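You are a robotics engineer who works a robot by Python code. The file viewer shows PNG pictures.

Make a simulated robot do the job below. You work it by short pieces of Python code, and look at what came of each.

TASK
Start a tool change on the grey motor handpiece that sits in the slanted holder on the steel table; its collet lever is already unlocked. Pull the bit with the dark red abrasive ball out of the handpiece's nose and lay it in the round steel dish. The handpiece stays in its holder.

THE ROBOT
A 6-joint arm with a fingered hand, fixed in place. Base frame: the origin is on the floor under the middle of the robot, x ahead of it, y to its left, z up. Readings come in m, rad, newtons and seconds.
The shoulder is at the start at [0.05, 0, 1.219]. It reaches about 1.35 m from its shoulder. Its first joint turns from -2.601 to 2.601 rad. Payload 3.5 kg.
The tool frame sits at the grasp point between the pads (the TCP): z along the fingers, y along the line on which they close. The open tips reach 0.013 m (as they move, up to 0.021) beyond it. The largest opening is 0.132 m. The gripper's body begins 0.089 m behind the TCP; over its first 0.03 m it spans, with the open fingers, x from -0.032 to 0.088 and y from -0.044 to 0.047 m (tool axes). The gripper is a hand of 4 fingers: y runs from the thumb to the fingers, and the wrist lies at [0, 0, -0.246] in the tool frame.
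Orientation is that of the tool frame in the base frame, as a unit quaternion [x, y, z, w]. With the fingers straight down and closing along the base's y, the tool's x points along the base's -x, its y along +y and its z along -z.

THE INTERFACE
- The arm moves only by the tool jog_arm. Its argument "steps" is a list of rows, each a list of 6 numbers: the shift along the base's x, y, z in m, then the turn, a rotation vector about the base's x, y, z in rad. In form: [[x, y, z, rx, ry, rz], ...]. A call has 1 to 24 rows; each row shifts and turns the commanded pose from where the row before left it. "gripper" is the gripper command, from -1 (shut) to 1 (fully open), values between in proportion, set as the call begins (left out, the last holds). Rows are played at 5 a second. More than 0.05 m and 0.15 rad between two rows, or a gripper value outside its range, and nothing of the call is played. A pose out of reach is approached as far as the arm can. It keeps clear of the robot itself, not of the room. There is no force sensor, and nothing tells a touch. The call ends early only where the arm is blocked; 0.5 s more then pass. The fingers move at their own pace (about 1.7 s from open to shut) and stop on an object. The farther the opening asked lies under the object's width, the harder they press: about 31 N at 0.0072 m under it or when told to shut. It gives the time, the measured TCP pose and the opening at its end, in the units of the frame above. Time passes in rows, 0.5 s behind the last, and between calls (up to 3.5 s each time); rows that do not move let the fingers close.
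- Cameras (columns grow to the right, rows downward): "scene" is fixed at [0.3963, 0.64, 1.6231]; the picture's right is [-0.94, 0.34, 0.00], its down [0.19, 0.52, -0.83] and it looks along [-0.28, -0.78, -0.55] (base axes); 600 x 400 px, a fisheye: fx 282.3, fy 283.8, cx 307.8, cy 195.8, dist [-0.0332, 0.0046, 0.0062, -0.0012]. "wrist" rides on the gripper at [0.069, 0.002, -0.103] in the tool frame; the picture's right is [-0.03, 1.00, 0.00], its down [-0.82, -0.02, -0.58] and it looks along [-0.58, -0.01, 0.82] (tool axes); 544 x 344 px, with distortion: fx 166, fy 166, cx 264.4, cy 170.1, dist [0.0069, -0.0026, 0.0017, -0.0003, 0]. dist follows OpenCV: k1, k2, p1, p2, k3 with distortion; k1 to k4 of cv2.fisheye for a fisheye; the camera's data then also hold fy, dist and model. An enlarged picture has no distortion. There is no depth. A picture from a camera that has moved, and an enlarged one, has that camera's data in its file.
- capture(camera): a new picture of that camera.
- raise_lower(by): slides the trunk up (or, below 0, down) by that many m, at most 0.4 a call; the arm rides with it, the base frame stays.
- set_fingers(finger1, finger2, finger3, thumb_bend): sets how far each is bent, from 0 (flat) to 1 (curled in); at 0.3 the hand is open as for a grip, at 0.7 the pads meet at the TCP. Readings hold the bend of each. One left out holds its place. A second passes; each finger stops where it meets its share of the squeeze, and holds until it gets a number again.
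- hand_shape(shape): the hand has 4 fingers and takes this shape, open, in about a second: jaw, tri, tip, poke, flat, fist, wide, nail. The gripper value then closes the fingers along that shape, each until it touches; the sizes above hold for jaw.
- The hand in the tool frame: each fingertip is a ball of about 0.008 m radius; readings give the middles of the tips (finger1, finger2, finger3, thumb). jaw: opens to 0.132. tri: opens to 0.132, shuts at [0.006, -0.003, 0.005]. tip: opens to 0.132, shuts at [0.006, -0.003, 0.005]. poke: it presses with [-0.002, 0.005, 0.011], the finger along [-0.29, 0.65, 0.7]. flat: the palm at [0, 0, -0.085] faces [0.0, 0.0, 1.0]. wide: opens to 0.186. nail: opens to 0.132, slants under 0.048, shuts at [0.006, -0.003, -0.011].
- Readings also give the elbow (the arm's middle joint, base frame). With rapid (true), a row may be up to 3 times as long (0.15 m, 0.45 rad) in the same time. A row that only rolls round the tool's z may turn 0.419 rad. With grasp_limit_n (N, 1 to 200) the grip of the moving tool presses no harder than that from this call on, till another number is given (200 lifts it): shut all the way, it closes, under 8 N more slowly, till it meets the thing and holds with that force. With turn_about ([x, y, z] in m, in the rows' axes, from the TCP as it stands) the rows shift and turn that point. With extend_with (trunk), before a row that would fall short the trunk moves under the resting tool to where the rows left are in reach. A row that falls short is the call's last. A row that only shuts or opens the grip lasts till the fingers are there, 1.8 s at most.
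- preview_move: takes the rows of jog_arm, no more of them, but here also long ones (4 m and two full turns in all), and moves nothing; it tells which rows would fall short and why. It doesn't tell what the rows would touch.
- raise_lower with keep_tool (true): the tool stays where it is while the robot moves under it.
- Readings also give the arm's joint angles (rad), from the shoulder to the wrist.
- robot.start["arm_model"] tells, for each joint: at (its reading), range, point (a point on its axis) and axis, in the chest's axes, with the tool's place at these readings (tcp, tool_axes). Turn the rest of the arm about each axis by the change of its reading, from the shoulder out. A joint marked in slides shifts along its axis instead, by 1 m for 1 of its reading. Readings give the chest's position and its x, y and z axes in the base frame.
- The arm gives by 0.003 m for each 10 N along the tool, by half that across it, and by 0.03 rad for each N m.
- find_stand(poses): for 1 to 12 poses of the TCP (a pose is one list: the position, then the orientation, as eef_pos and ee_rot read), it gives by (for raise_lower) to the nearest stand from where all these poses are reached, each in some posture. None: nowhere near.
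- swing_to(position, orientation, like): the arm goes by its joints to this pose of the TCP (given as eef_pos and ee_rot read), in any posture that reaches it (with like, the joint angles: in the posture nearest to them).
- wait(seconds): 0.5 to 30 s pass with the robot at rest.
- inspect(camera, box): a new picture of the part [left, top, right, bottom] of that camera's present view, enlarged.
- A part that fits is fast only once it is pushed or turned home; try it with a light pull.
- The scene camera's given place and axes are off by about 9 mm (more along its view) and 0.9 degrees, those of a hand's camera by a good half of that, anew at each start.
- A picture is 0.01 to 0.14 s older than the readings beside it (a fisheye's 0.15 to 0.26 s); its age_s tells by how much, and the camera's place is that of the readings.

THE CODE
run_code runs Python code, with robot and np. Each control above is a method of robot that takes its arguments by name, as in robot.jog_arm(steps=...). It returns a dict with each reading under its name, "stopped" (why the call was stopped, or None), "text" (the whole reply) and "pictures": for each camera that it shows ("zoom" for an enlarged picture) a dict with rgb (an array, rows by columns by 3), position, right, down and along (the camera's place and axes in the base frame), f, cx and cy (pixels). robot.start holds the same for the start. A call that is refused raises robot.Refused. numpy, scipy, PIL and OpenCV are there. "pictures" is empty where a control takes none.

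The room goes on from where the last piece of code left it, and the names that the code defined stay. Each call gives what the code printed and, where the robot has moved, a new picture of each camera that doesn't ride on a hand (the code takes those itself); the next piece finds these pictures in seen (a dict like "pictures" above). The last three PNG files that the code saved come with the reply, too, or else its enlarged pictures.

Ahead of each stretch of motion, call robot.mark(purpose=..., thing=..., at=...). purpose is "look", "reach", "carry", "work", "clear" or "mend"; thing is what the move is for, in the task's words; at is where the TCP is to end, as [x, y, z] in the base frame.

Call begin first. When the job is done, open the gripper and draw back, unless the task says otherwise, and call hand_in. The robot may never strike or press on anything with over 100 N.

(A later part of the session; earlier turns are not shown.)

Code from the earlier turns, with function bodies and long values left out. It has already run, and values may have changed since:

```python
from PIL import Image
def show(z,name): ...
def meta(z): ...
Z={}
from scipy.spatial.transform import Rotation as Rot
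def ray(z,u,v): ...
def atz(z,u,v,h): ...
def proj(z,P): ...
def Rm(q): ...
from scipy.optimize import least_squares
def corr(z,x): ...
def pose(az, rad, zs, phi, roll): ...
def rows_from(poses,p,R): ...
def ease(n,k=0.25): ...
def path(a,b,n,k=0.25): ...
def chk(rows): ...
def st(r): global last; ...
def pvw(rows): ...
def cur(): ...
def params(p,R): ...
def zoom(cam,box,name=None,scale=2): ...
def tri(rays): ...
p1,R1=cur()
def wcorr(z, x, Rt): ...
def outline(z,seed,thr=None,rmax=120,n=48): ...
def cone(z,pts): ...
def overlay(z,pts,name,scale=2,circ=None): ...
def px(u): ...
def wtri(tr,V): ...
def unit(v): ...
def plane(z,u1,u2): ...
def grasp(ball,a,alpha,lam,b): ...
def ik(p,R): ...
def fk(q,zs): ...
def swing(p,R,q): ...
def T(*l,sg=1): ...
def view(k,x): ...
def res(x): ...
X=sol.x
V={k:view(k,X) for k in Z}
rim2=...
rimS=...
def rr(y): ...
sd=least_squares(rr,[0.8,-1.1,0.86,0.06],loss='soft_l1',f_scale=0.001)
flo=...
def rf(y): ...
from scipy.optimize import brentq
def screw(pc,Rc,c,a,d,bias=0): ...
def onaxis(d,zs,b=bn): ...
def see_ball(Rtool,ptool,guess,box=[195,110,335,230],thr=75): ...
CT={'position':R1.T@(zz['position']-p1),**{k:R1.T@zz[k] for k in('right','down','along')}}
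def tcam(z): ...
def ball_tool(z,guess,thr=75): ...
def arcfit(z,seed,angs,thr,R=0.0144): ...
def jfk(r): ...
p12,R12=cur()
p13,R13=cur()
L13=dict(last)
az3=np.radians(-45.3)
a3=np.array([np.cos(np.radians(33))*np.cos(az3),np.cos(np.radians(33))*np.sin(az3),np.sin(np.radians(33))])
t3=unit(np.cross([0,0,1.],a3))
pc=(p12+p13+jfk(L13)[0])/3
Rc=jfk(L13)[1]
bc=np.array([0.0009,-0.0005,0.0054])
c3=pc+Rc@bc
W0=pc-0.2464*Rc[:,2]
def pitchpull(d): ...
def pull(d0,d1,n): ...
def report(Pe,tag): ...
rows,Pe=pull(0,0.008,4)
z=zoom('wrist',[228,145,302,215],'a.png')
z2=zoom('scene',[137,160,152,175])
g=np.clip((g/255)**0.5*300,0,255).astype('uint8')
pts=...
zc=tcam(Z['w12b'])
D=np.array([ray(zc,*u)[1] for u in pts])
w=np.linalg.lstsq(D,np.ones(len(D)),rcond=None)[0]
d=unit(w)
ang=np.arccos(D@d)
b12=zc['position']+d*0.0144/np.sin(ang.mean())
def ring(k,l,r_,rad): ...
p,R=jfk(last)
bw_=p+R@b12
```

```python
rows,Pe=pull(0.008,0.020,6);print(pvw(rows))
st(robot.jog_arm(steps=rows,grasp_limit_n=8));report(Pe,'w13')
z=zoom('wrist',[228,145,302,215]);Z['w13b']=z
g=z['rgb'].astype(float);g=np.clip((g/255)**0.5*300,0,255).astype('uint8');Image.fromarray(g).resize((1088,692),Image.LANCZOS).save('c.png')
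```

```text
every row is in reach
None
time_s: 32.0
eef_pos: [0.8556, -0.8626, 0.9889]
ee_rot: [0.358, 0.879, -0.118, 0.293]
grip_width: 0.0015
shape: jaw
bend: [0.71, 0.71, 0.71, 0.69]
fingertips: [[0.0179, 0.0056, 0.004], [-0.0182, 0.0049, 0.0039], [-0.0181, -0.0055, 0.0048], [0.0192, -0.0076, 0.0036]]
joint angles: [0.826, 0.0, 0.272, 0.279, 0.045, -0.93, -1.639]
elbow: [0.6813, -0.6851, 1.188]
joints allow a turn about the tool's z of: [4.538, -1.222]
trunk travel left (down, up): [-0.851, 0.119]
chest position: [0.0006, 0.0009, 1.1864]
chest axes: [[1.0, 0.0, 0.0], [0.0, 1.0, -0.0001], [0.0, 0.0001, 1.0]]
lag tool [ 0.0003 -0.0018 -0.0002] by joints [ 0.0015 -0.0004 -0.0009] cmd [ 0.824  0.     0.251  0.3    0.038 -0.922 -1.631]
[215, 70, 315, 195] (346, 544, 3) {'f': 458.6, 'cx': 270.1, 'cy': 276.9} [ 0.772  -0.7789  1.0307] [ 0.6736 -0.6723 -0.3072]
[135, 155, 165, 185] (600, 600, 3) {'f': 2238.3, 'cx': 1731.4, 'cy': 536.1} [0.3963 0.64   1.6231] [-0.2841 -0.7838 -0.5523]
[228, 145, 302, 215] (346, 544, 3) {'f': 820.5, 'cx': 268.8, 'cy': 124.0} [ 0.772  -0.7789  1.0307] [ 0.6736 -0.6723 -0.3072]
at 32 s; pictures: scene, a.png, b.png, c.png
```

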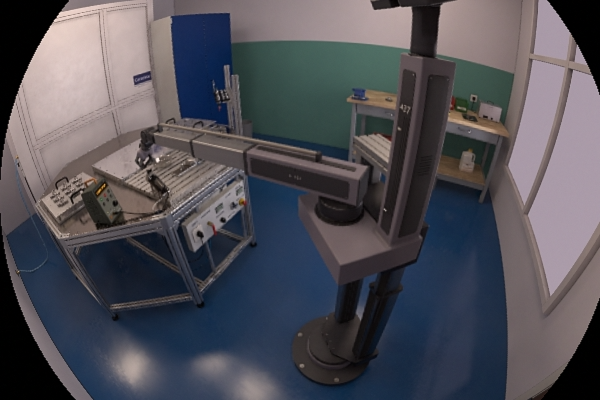

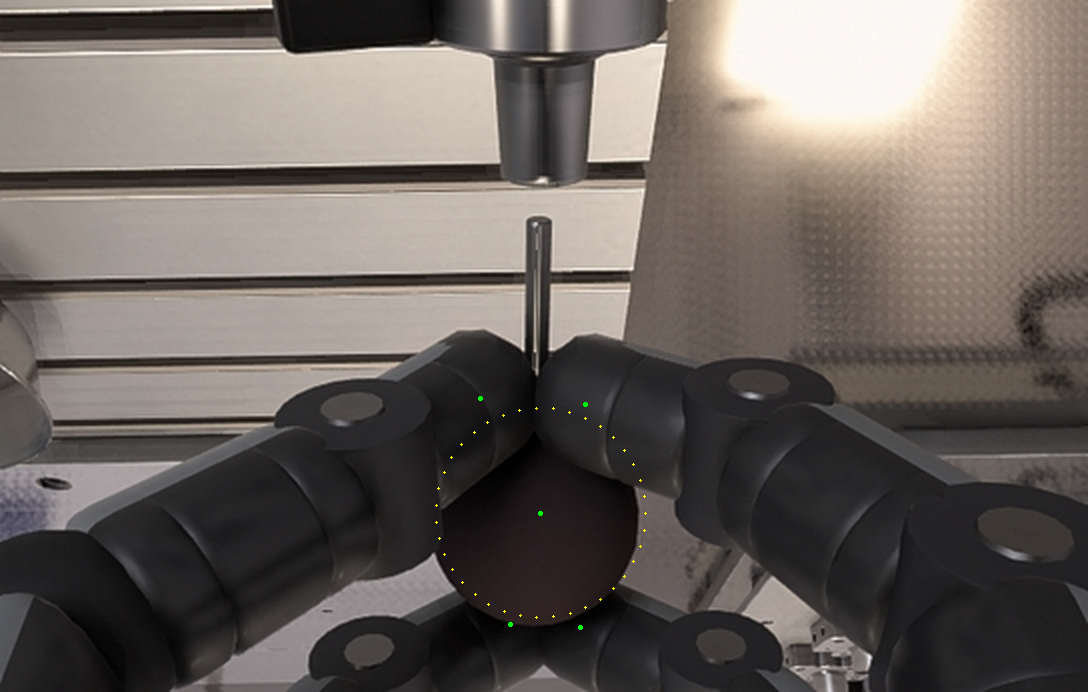

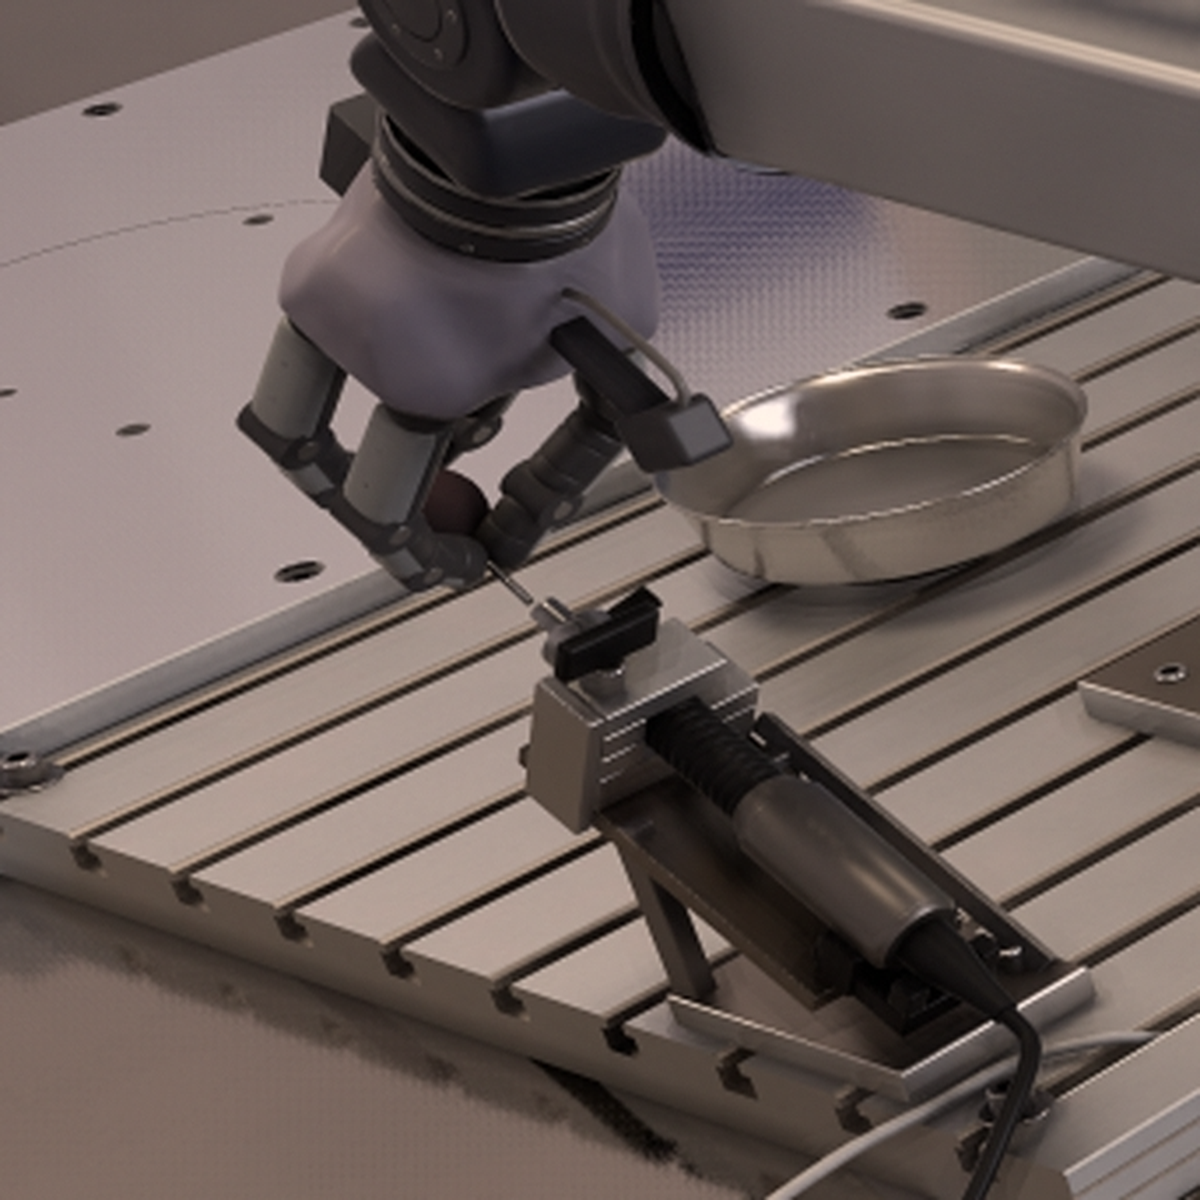

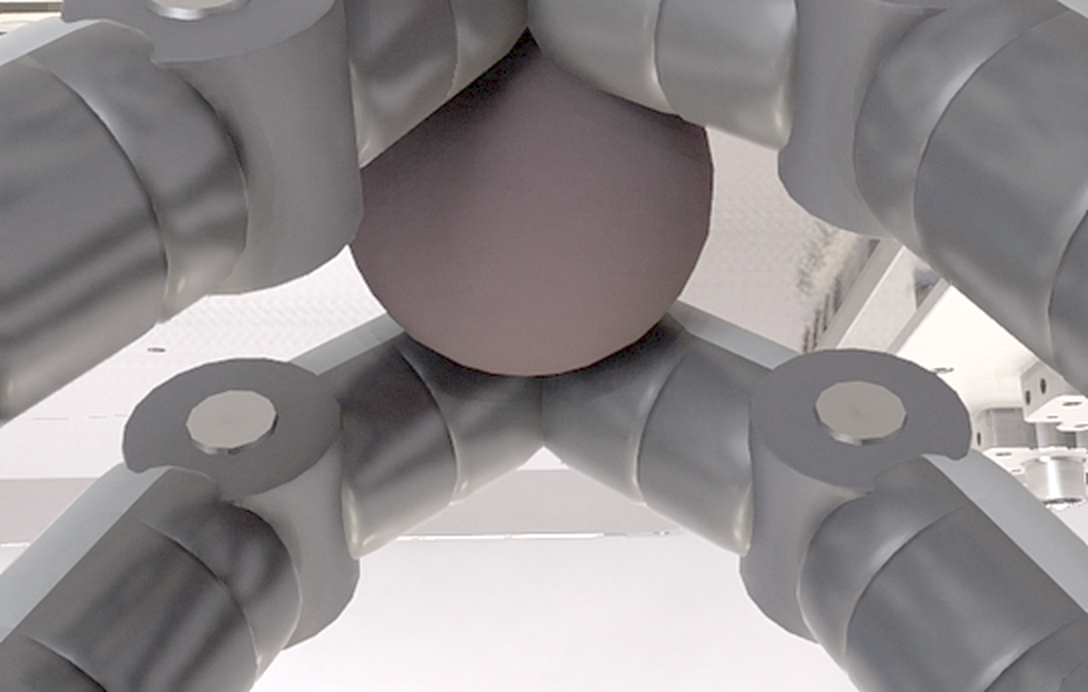

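```python
rows,Pe=pull(0.020,0.042,3);print(pvw(rows))
zs_now=np.mean([ik(p12,R12)[2],ik(p13,R13)[2],ik(*cur())[2]]);print(zs_now)
PHI=np.radians(21);azd=np.arctan2(-1.1594,0.7949-0.05)
qd=[-azd,0,0.3135,0.3135,0,-PHI,1.571];pd,Rd=fk(qd,zs_now);print(pd)
q0=np.array(ik(*Pe)[0]);nose=c3-0.0265*a3;knob=np.array([0.80,-0.80,0.985])
for t in(0,0.05,0.1,0.2,0.3,0.5):
    p_,R_=fk(q0+(np.array(qd)-q0)*t,zs_now);pts=[p_+R_@np.array(v) for v in([0.042,0,0.005],[0.028,0.062,-0.035],[0.028,-0.062,-0.035],[0.088,0,-0.09])]
    print(t,p_,round(min(np.linalg.norm(v-nose) for v in pts),3),round(min(np.linalg.norm(v-knob) for v in pts),3))
st(robot.jog_arm(steps=rows))
robot.mark(purpose='carry',thing='bit with the dark red abrasive ball',at=[float(pd[0]),float(pd[1]),0.893])
swing(pd,Rd,qd)
p14,R14=cur();L14=dict(last)
W14=robot.capture(camera='wrist')['pictures']['wrist'];Image.fromarray(W14['rgb']).resize((1088,688),Image.LANCZOS).save('a.png')
z=zoom('wrist',[228,145,302,215]);Z['w14b']=z
g=z['rgb'].astype(float);g=np.clip((g/255)**0.5*300,0,255).astype('uint8');Image.fromarray(g).resize((1088,692),Image.LANCZOS).save('b.png')
Z['s14']=zoom('scene',[135,135,200,200],'c.png')
```

```text
every row is in reach
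1.1856118196499474
[ 0.773  -1.1253  1.0973]
0 [ 0.8698 -0.8744  1.0011] 0.029 0.035
0.05 [ 0.8671 -0.8879  1.0051] 0.038 0.031
0.1 [ 0.8641 -0.9013  1.0092] 0.049 0.031
0.2 [ 0.8575 -0.9278  1.0176] 0.074 0.046
0.3 [ 0.85   -0.9541  1.0264] 0.086 0.076
0.5 [ 0.8323 -1.0054  1.0451] 0.117 0.142
None
time_s: 33.1
eef_pos: [0.8674, -0.874, 1.0022]
ee_rot: [0.352, 0.867, -0.131, 0.327]
grip_width: 0.0015
shape: jaw
bend: [0.71, 0.71, 0.71, 0.69]
fingertips: [[0.0179, 0.0056, 0.004], [-0.0182, 0.0049, 0.0039], [-0.0181, -0.0055, 0.0048], [0.0192, -0.0076, 0.0036]]
joint angles: [0.827, 0.0, 0.274, 0.281, 0.051, -0.85, -1.646]
elbow: [0.6865, -0.6885, 1.1839]
joints allow a turn about the tool's z of: [4.538, -1.222]
trunk travel left (down, up): [-0.851, 0.119]
chest position: [0.0006, 0.0008, 1.1864]
chest axes: [[1.0, 0.0, 0.0], [0.0, 1.0, 0.0], [0.0, 0.0, 1.0]]
Traceback (most recent call last):
  File "code48", line 11, in <module>
    swing(pd,Rd,qd)
    ~~~~~^^^^^^^^^^
  File "code23", line 9, in swing
    st(robot.swing_to(position=[float(v) for v in p],orientation=[float(v) for v in Rot.from_matrix(R).as_quat()],like=[float(v) for v in q]))
       ~~~~~~~~~~~~~~^^^^^^^^^^^^^^^^^^^^^^^^^^^^^^^^^^^^^^^^^^^^^^^^^^^^^^^^^^^^^^^^^^^^^^^^^^^^^^^^^^^^^^^^^^^^^^^^^^^^^^^^^^^^^^^^^^^^^^^^
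Refused: it found no way there; nothing moved
at 33 s; pictures: scene
```

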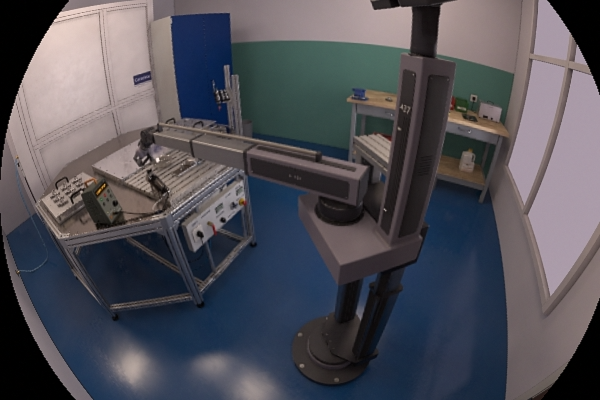

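```python
z=zoom('wrist',[215,70,315,195],'a.png')
p,R=cur();pj,Rj=jfk(last);q0=np.array(ik(pj,Rj)[0]);print(q0,ik(p,R),ik(pj,Rj)[2])
for dz in (0.002,0.003,0.004,-0.002,-0.003,-0.004): print(dz,pvw([[0,0,dz,0,0,0]])[:20])
ps,Rs=fk(q0,zs_now)
for sl in(0.3135,0.305):
  for dz in(0,-0.0015):
    q1=np.array(qd);q1[2]=q1[3]=sl
    P=[fk(q0+(q1-q0)*t,zs_now+dz*min(1,4*t)) for t in ease(24,0.1)];rows=rows_from(P,ps,Rs);print(sl,dz,chk(rows),robot.preview_move(steps=rows)['text'].split('\n')[0])
```

```text
[215, 70, 315, 195] (346, 544, 3) {'f': 458.6, 'cx': 270.1, 'cy': 276.9} [ 0.7815 -0.789   1.0333] [ 0.6879 -0.6872 -0.2334]
[ 0.827   0.      0.2528  0.3023  0.051  -0.85   -1.646 ] ([np.float64(0.8270371749408607), 0, np.float64(0.2522174798485889), np.float64(0.3017174798485889), np.float64(0.05284920266610698), np.float64(-0.852293875209341), np.float64(-1.6465563980041156)], np.float64(1.0344349596971778), np.float64(1.187429056811009)) 1.1861
0.002 every row is in reac
0.003 would fall short: ro
0.004 would fall short: ro
-0.002 every row is in reac
-0.003 every row is in reac
-0.004 would fall short: ro
0.3135 0 (np.float64(0.013221294049078881), np.float64(0.15453447067594223)) every row is in reach
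0.3135 -0.0015 (np.float64(0.013221294049078881), np.float64(0.15453447067594223)) every row is in reach
0.305 0 (np.float64(0.012797774288927477), np.float64(0.15453447067594223)) every row is in reach
0.305 -0.0015 (np.float64(0.012797774288927477), np.float64(0.15453447067594223)) every row is in reach
at 33 s; pictures: scene, a.png
```

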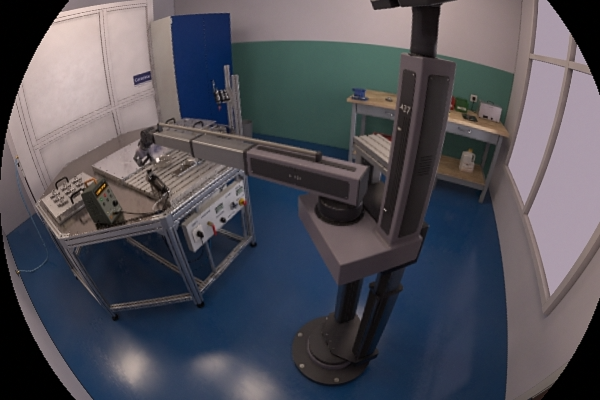

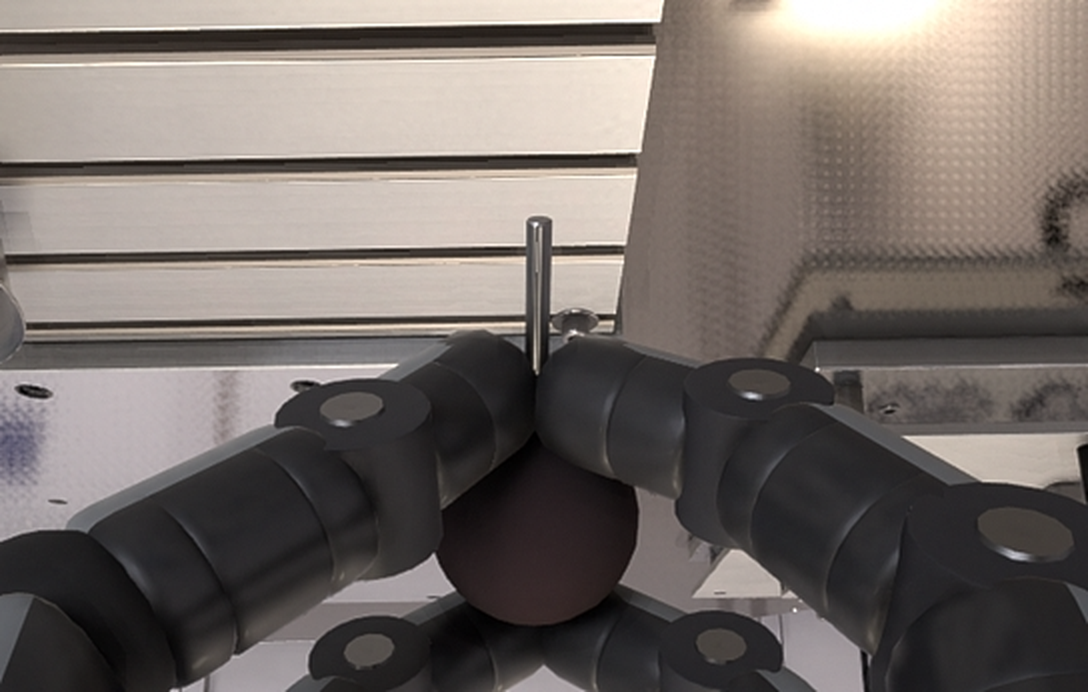

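```python
q1=np.array(qd);q1[2]=q1[3]=0.3145
tt=ease(24,0.06);P=[]
for i,t in enumerate(tt):
    u_=(i+1)/24;s_=1-(1-u_)**2*(1+2*u_*np.exp(-6*u_))
    q=q0+(q1-q0)*s_;q[6]=q0[6]+(q1[6]-q0[6])*t
    P.append(fk(q,zs_now-0.001*min(1,4*t)))
rows=rows_from(P,ps,Rs);print(chk(rows));pv=robot.preview_move(steps=rows)['text'].split('\n')[0];print(pv)
if chk(rows)[1]<0.15 and 'every' in pv:
    st(robot.jog_arm(steps=rows))
    p14,R14=cur();L14=dict(last);print(P[-1][0])
    W14=robot.capture(camera='wrist')['pictures']['wrist'];Image.fromarray(W14['rgb']).resize((1088,688),Image.LANCZOS).save('a.png')
    z=zoom('wrist',[228,145,302,215]);Z['w14b']=z
    g=z['rgb'].astype(float);g=np.clip((g/255)**0.5*300,0,255).astype('uint8');Image.fromarray(g).resize((1088,692),Image.LANCZOS).save('b.png')
    Z['s14']=zoom('scene',[135,125,210,200],'c.png')
```

```text
(np.float64(0.02237163847532699), np.float64(0.1531965050109686))
every row is in reach
at 33 s; pictures: scene
```

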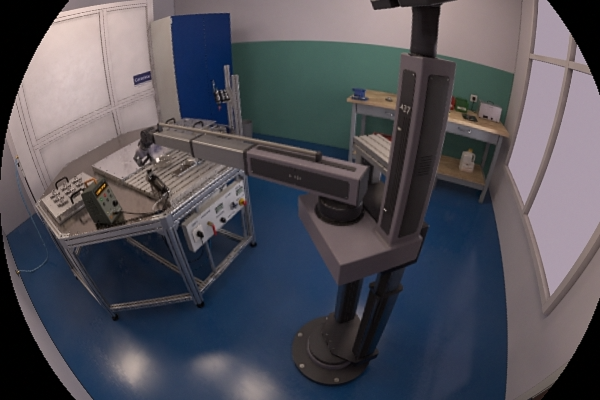

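```python
w=np.r_[0.55,0.85,0.93,0.95,0.96,0.97,0.98,0.99,np.ones(15),0.65];tt=np.cumsum(w)/w.sum();P=[]
for i,t in enumerate(tt):
    u_=(i+1)/24;s_=1-(1-u_)**2*(1+2*u_*np.exp(-6*u_))
    q=q0+(q1-q0)*s_;q[6]=q0[6]+(q1[6]-q0[6])*t
    P.append(fk(q,zs_now-0.001*min(1,4*t)))
rows=rows_from(P,ps,Rs);print(chk(rows));pv=robot.preview_move(steps=rows)['text'].split('\n')[0];print(pv)
if chk(rows)[1]<0.15 and 'every' in pv:
    st(robot.jog_arm(steps=rows))
    p14,R14=cur();L14=dict(last);print(P[-1][0])
    W14=robot.capture(camera='wrist')['pictures']['wrist'];Image.fromarray(W14['rgb']).resize((1088,688),Image.LANCZOS).save('a.png')
    z=zoom('wrist',[228,145,302,215]);Z['w14b']=z
    g=z['rgb'].astype(float);g=np.clip((g/255)**0.5*300,0,255).astype('uint8');Image.fromarray(g).resize((1088,692),Image.LANCZOS).save('b.png')
    Z['s14']=zoom('scene',[135,125,210,200],'c.png')
```

```text
(np.float64(0.022374072214247056), np.float64(0.14787720183769176))
every row is in reach
None
time_s: 38.4
eef_pos: [0.7734, -1.1255, 1.0975]
ee_rot: [0.724, -0.395, 0.497, 0.27]
grip_width: 0.0001
shape: jaw
bend: [0.71, 0.71, 0.71, 0.7]
fingertips: [[0.0177, 0.006, 0.0048], [-0.0182, 0.0064, 0.0051], [-0.0181, -0.0055, 0.0048], [0.019, -0.008, 0.0049]]
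joint angles: [1.0, 0.0, 0.311, 0.318, 0.014, -0.368, 1.559]
elbow: [0.596, -0.8477, 1.1861]
joints allow a turn about the tool's z of: [1.396, -4.538]
trunk travel left (down, up): [-0.851, 0.119]
chest position: [0.0006, 0.0008, 1.1864]
chest axes: [[1.0, 0.0, 0.0], [0.0, 1.0, 0.0], [0.0, 0.0, 1.0]]
[ 0.7741 -1.127   1.0963]
[228, 145, 302, 215] (346, 544, 3) {'f': 820.5, 'cx': 268.8, 'cy': 124.0} [ 0.7339 -1.0674  1.199 ] [ 0.3136 -0.4558 -0.833 ]
[135, 125, 210, 200] (600, 600, 3) {'f': 1617.0, 'cx': 1186.1, 'cy': 527.6} [0.3963 0.64   1.6231] [-0.2841 -0.7838 -0.5523]
at 38 s; pictures: scene, a.png, b.png, c.png
```

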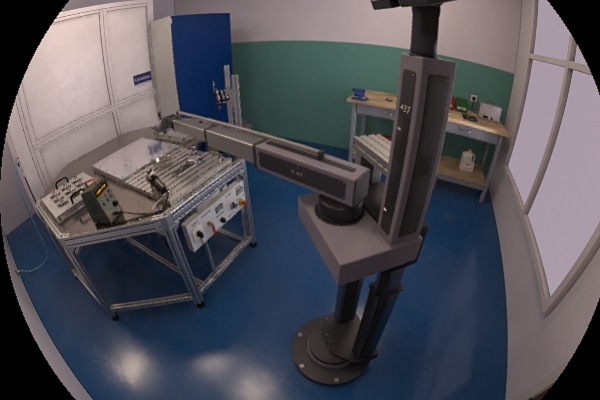

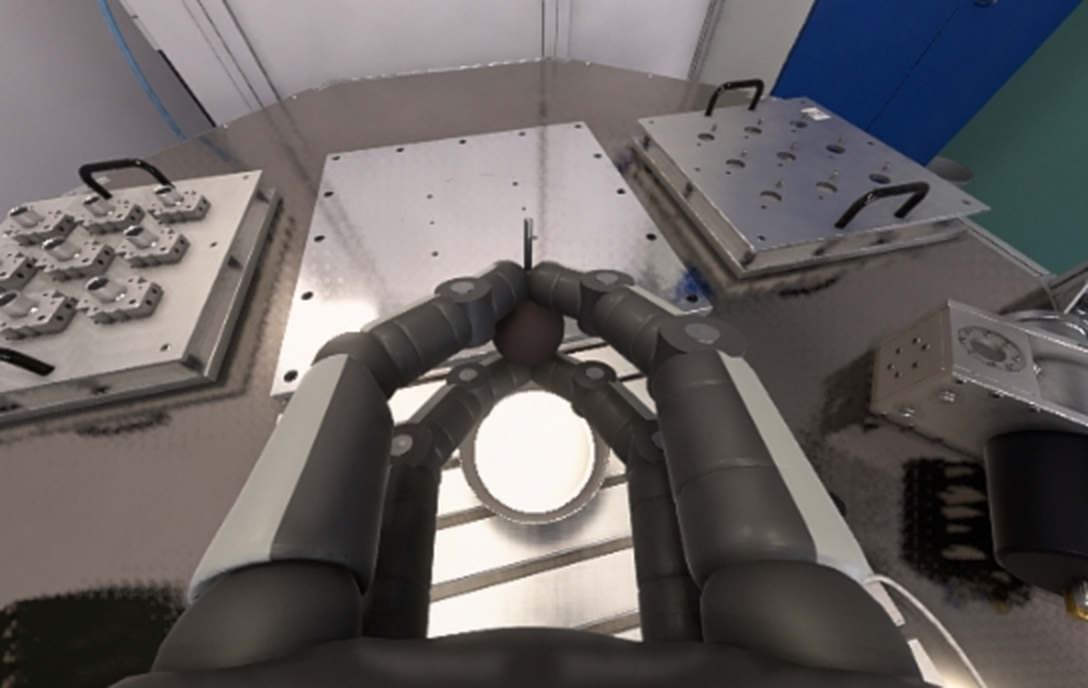

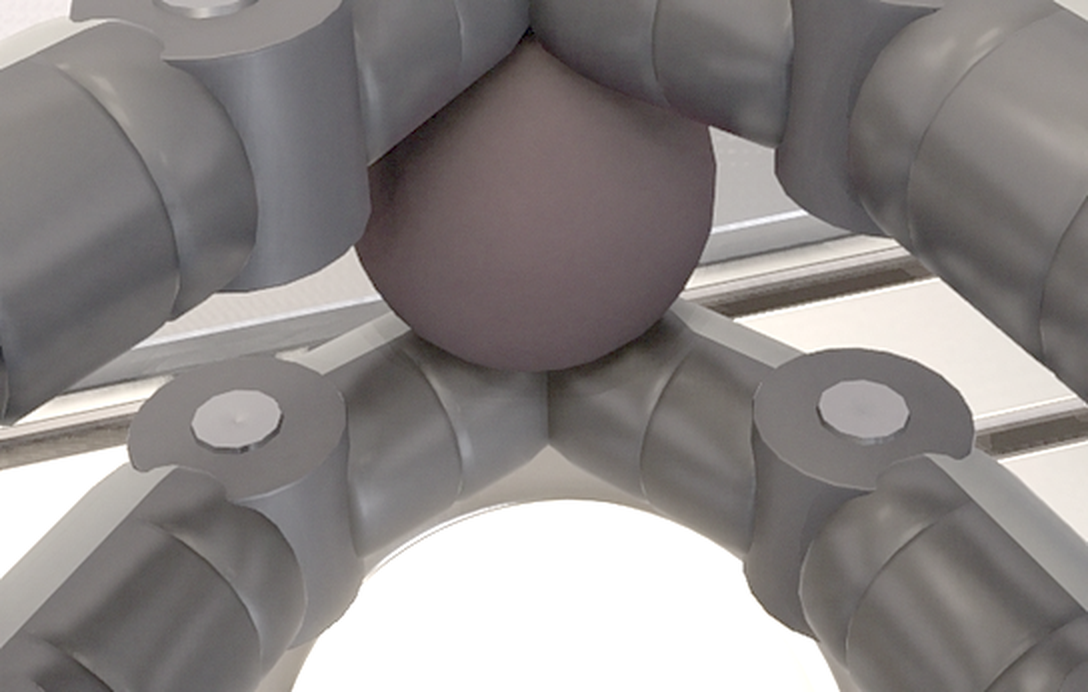

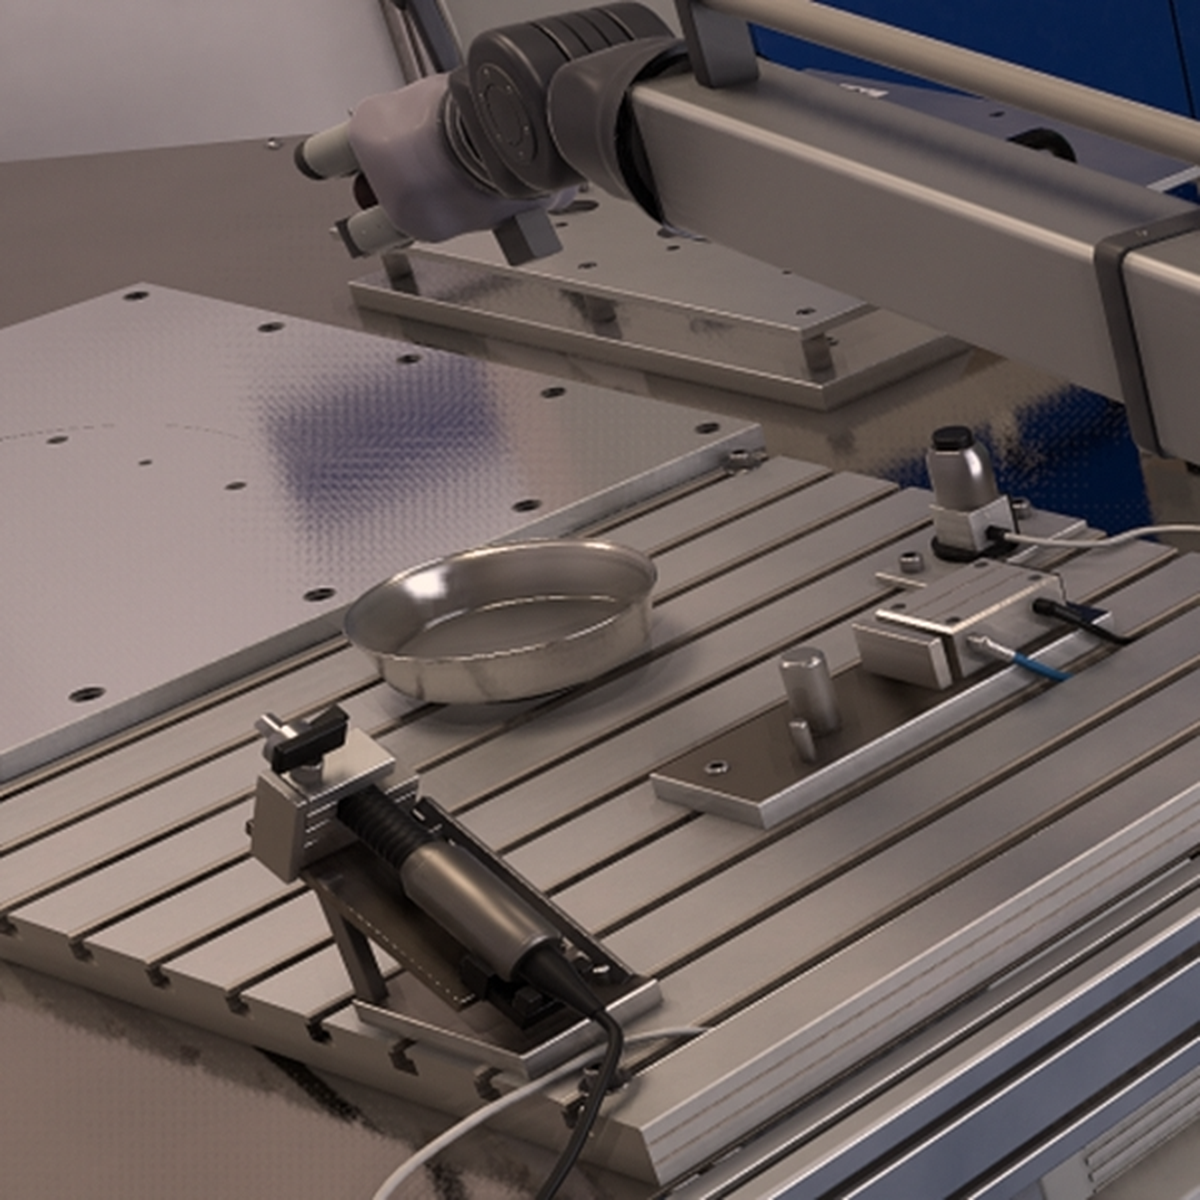

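```python
z=zoom('wrist',[222,185,312,272]);Z['w14c']=z
pj,Rj=jfk(L14);pm=(pj+p14)/2;print(pj,p14)
def wcam(z,p,R): return {**z,'position':p+R@CT['position'],**{k:R@CT[k] for k in('right','down','along')}}
zc=wcam(z,pm,Rj);V['w14c']=zc
ringp=lambda y,r_,h:[np.array([y[0]+r_*np.cos(t),y[1]+r_*np.sin(t),h]) for t in np.linspace(0,6.283,48)]
overlay(zc,ringp(sd.x,sd.x[3],sd.x[2])+ringp(sd.x,0.064,0.840),'a.png')
zs14=corr(Z['s14'],X[:6])
for u in((515,265),(562,250),(497,232)):
    o,d=ray(zs14,*px(u));ot,dt=Rj.T@(o-pm),Rj.T@d
    print([np.round(ot+dt*(yy-ot[1])/dt[1],3) for yy in(-0.012,0,0.012)])
zs1=corr(Z['s1'],X[:6])
for u in((316,482),(330,432),(342,503),(365,420)):
    o,d=ray(zs1,*px(u));ot,dt=R1.T@(o-p1),R1.T@d
    print('s1',[np.round(ot+dt*(yy-ot[1])/dt[1],3) for yy in(-0.012,0,0.012)])
```

```text
[222, 185, 312, 272] (346, 544, 3) {'f': 662.5, 'cx': 261.5, 'cy': -59.3} [ 0.7339 -1.0674  1.199 ] [ 0.3136 -0.4558 -0.833 ]
[ 0.7747 -1.1264  1.0975] [ 0.7734 -1.1255  1.0975]
[array([-0.052, -0.012, -0.127]), array([-0.051,  0.   , -0.096]), array([-0.049,  0.012, -0.065])]
[array([-0.054, -0.012, -0.184]), array([-0.053,  0.   , -0.154]), array([-0.051,  0.012, -0.124])]
[array([-0.036, -0.012, -0.125]), array([-0.034,  0.   , -0.094]), array([-0.033,  0.012, -0.063])]
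s1 [array([-0.065, -0.012, -0.078]), array([-0.056,  0.   , -0.096]), array([-0.047,  0.012, -0.115])]
s1 [array([-0.066, -0.012, -0.108]), array([-0.057,  0.   , -0.126]), array([-0.048,  0.012, -0.144])]
s1 [array([-0.054, -0.012, -0.078]), array([-0.045,  0.   , -0.096]), array([-0.036,  0.012, -0.115])]
s1 [array([-0.055, -0.012, -0.128]), array([-0.046,  0.   , -0.145]), array([-0.038,  0.012, -0.163])]
at 38 s; pictures: a.png
```

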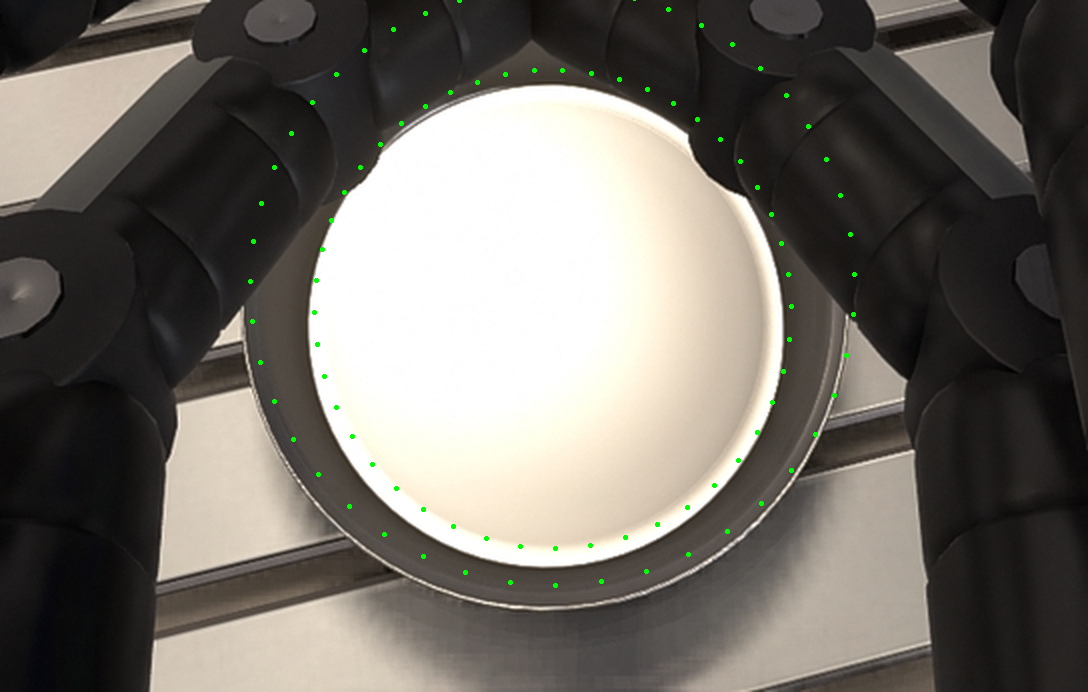

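```python
rim3=[('w14c',px(u)) for u in[(243,335),(258,415),(295,480),(350,542),(420,584),(545,609),(660,586),(740,541),(795,480),(832,410),(849,330)]]
def rr(y): return [np.hypot(*(atz(V[k],*uv,y[2])[:2]-y[:2]))-y[3] for k,uv in rimS+rim2+rim3+rim3]
sd=least_squares(rr,sd.x,loss='soft_l1',f_scale=0.001);print('rim',sd.x,np.hypot(sd.x[0]-.05,sd.x[1]),np.round(sd.fun*1000,1))
flo3=[('w14c',px(u)) for u in[(309,325),(545,85),(783,325),(545,567),(380,495),(715,493)]]
def rf(y): return [np.hypot(*(atz(V[k],*uv,y[0])[:2]-sd.x[:2]))-y[1] for k,uv in flo[:5]+flo[10:]+flo3]
sf=least_squares(rf,[0.83,0.06]);print('floor',sf.x,np.round(sf.fun*1000,1))
# lower fingers as capsules (tool frame), shut and opened for the release
def fingers(open_):
    J=np.array([[0.006,0.005],[0.029,-0.007],[0.052,-0.034],[0.035,-0.089]]) if not open_ else np.array([[0.026,0.005],[0.046,-0.010],[0.063,-0.040],[0.035,-0.089]])
    out=[]
    for s_ in(1,-1):
        for i in range(3):
            for t in np.linspace(0,1,15): y,z_=J[i]+(J[i+1]-J[i])*t;out.append([-0.018,s_*y,z_])
    return np.array(out)
RP=np.array([[sd.x[0]+sd.x[3]*np.cos(t),sd.x[1]+sd.x[3]*np.sin(t),sd.x[2]] for t in np.linspace(0,6.283,400)])
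for h in(0.895,0.890,0.887,0.884,0.881):
    p_=np.r_[pm[:2],h];o=[]
    for op in(0,1):
        F=p_+fingers(op)@Rj.T;o.append(np.min(np.linalg.norm(F[:,None]-RP[None],axis=2))-0.0095)
    B=p_+Rj@np.array([0,0,0.005]);print(h,np.round(o,4),B,np.hypot(*(B[:2]-sd.x[:2])),'ball bottom over floor',B[2]-0.0144-sf.x[0])
```

```text
rim [ 0.794  -1.154   0.8733  0.075 ] 1.3730733056709366 [-0.4 -0.9  0.3 -3.6 -5.1 -0.4  0.9  0.4 -0.5  0.5 -1.3 -1.2 -0.5 -0.
 -1.2 -0.7  0.5 -0.4  0.4  0.9  0.4  2.3  0.7  0.1 -0.5 -0.8  0.2 -0.1
  0.4  0.2  0.   0.   0.5  0.3  0.4  0.1 -0.8  0.2 -0.1  0.4  0.2  0.
  0.   0.5  0.3  0.4  0.1]
floor [0.8448 0.0628] [-1.3 -0.7 -0.6 -1.   2.2  3.5  1.2 -3.  -0.6 -1.   0.1  0.9 -0.1  0.4]
0.895 [0.0027 0.0003] [ 0.7766 -1.1299  0.8932] 0.02978000933724913 ball bottom over floor 0.03398958580851219
0.89 [-0.0022 -0.0044] [ 0.7766 -1.1299  0.8882] 0.02978000933724913 ball bottom over floor 0.028989585808512186
0.887 [-0.005  -0.0071] [ 0.7766 -1.1299  0.8852] 0.02978000933724913 ball bottom over floor 0.025989585808512183
0.884 [-0.0076 -0.0085] [ 0.7766 -1.1299  0.8822] 0.02978000933724913 ball bottom over floor 0.02298958580851218
0.881 [-0.0081 -0.0068] [ 0.7766 -1.1299  0.8792] 0.02978000933724913 ball bottom over floor 0.019989585808512178
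at 38 s; pictures: none, as the robot has not moved
```

```python
st(robot.raise_lower(by=float(0.8975-pm[2])))
p15,R15=cur();L15=dict(last);pj,Rj=jfk(L15);print(pj,p15)
z=zoom('wrist',[165,95,365,275]);zc=wcam(z,(pj+p15)/2,Rj)
overlay(zc,ringp(sd.x,sd.x[3],sd.x[2])+ringp(sd.x,sf.x[1],sf.x[0]),'a.png')
Z['s15']=zoom('scene',[145,145,190,190],'b.png')
```

```text
None
time_s: 41.2
eef_pos: [0.775, -1.1257, 0.897]
ee_rot: [0.725, -0.395, 0.495, 0.27]
grip_width: 0.0001
shape: jaw
bend: [0.71, 0.71, 0.71, 0.69]
fingertips: [[0.0177, 0.006, 0.0048], [-0.0182, 0.0064, 0.0051], [-0.0181, -0.0055, 0.0048], [0.019, -0.008, 0.0049]]
joint angles: [1.0, 0.0, 0.312, 0.318, 0.012, -0.372, 1.559]
elbow: [0.5964, -0.8493, 0.9858]
trunk travel left (down, up): [-0.651, 0.319]
chest position: [0.0001, 0.0003, 0.9874]
chest axes: [[1.0, 0.0, 0.0], [0.0, 1.0, 0.0], [0.0, 0.0, 1.0]]
[ 0.7749 -1.127   0.8975] [ 0.775  -1.1257  0.897 ]
[165, 95, 365, 275] (346, 544, 3) {'f': 319.4, 'cx': 270.7, 'cy': 144.6} [ 0.7335 -1.0674  1.0004] [ 0.3122 -0.4529 -0.8351]
[145, 145, 190, 190] (600, 600, 3) {'f': 2238.3, 'cx': 1547.7, 'cy': 556.1} [0.3963 0.64   1.6231] [-0.2841 -0.7838 -0.5523]
at 41 s; pictures: scene, a.png, b.png
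```

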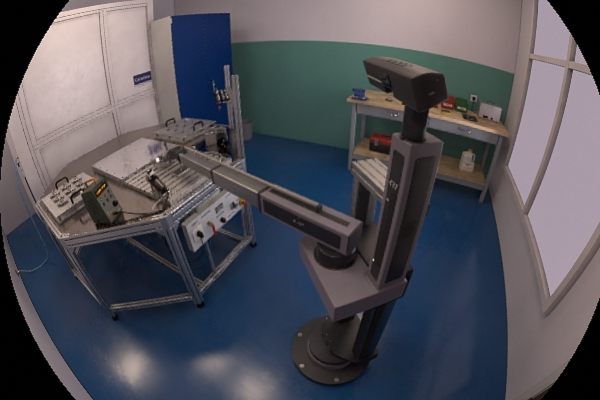

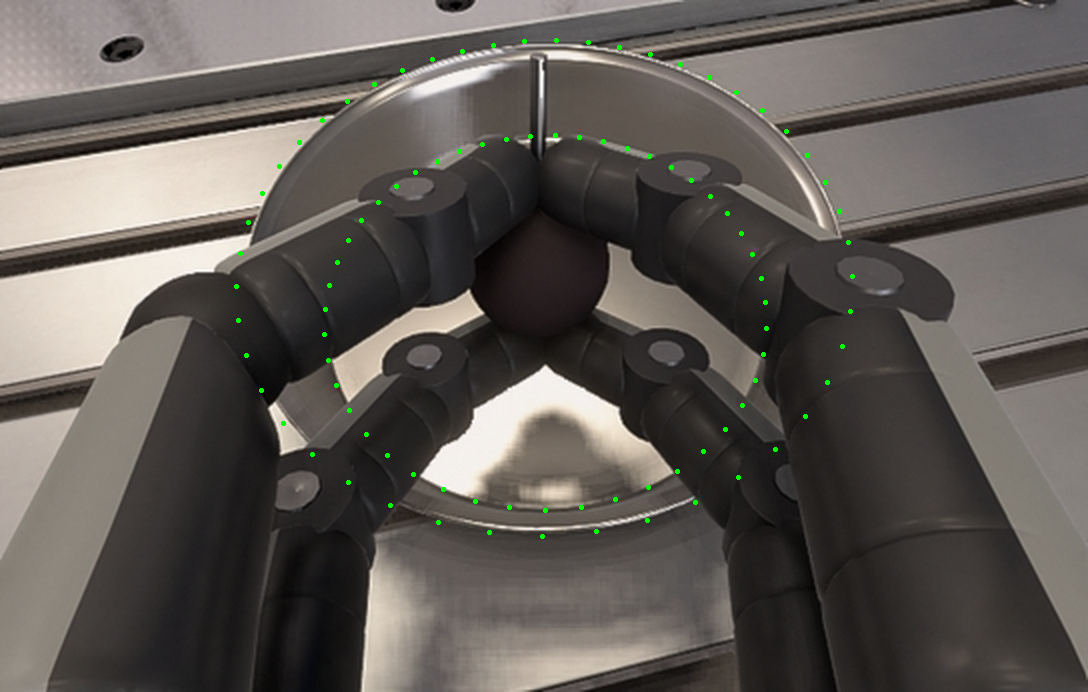

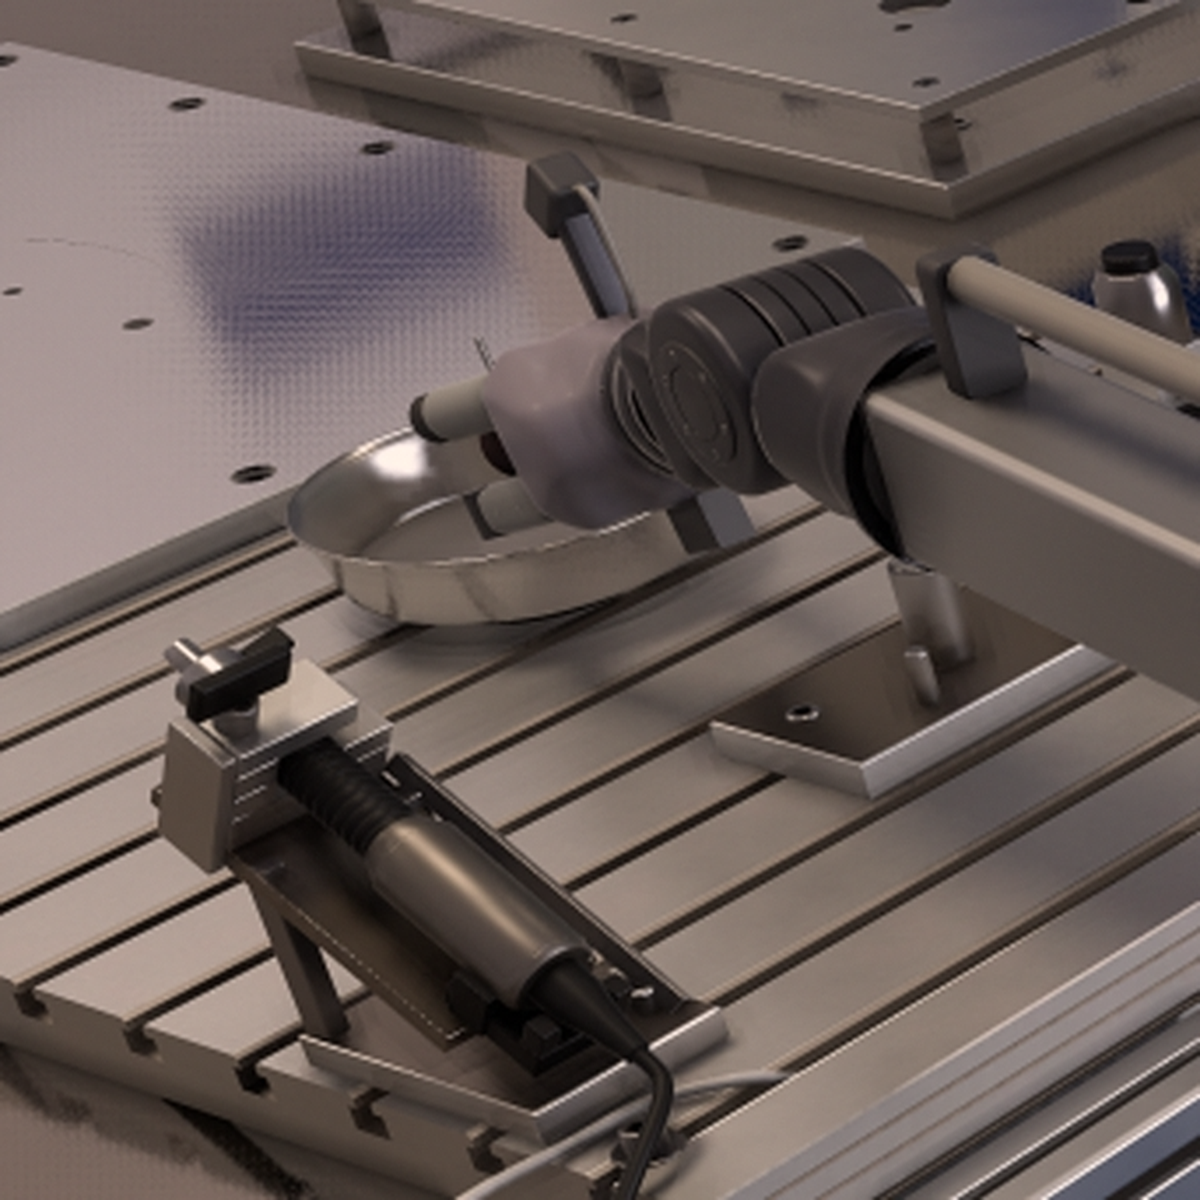

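```python
st(robot.raise_lower(by=-0.0045))
robot.mark(purpose='clear',thing='bit with the dark red abrasive ball',at=[0.775,-1.126,0.893])
st(robot.jog_arm(steps=[[0]*6],gripper=-0.43))
z=zoom('wrist',[165,95,365,275],'a.png')
Z['s16']=zoom('scene',[145,145,190,190],'b.png')
```

```text
None
time_s: 42.1
eef_pos: [0.774, -1.1261, 0.8932]
ee_rot: [0.725, -0.393, 0.497, 0.27]
grip_width: 0.0001
shape: jaw
bend: [0.71, 0.71, 0.71, 0.69]
fingertips: [[0.0177, 0.006, 0.0048], [-0.0182, 0.0064, 0.0051], [-0.0181, -0.0055, 0.0048], [0.019, -0.008, 0.0049]]
joint angles: [1.0, 0.0, 0.312, 0.318, 0.012, -0.368, 1.559]
elbow: [0.5917, -0.8469, 0.983]
trunk travel left (down, up): [-0.646, 0.324]
chest position: [-0.0001, 0.0005, 0.9818]
chest axes: [[1.0, 0.0, -0.0001], [0.0, 1.0, 0.0001], [0.0001, -0.0001, 1.0]]
None
time_s: 43.8
eef_pos: [0.7741, -1.1258, 0.8936]
ee_rot: [0.725, -0.393, 0.497, 0.269]
grip_width: 0.0417
shape: jaw
bend: [0.59, 0.59, 0.55, 0.57]
fingertips: [[0.0179, 0.0259, 0.0054], [-0.0181, 0.0262, 0.0049], [-0.018, -0.0333, 0.0052], [0.0194, -0.0287, 0.0052]]
joint angles: [1.0, 0.0, 0.312, 0.318, 0.012, -0.368, 1.557]
elbow: [0.5964, -0.8465, 0.9828]
joints allow a turn about the tool's z of: [1.396, -4.538]
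trunk travel left (down, up): [-0.646, 0.324]
chest position: [-0.0002, 0.0007, 0.982]
chest axes: [[1.0, 0.0, 0.0], [0.0, 1.0, -0.0001], [0.0, 0.0001, 1.0]]
[165, 95, 365, 275] (346, 544, 3) {'f': 319.4, 'cx': 270.7, 'cy': 144.6} [ 0.7335 -1.0666  0.9942] [ 0.314  -0.4562 -0.8327]
[145, 145, 190, 190] (600, 600, 3) {'f': 2238.3, 'cx': 1547.7, 'cy': 556.1} [0.3963 0.64   1.6231] [-0.2841 -0.7838 -0.5523]
at 44 s; pictures: scene, a.png, b.png
```

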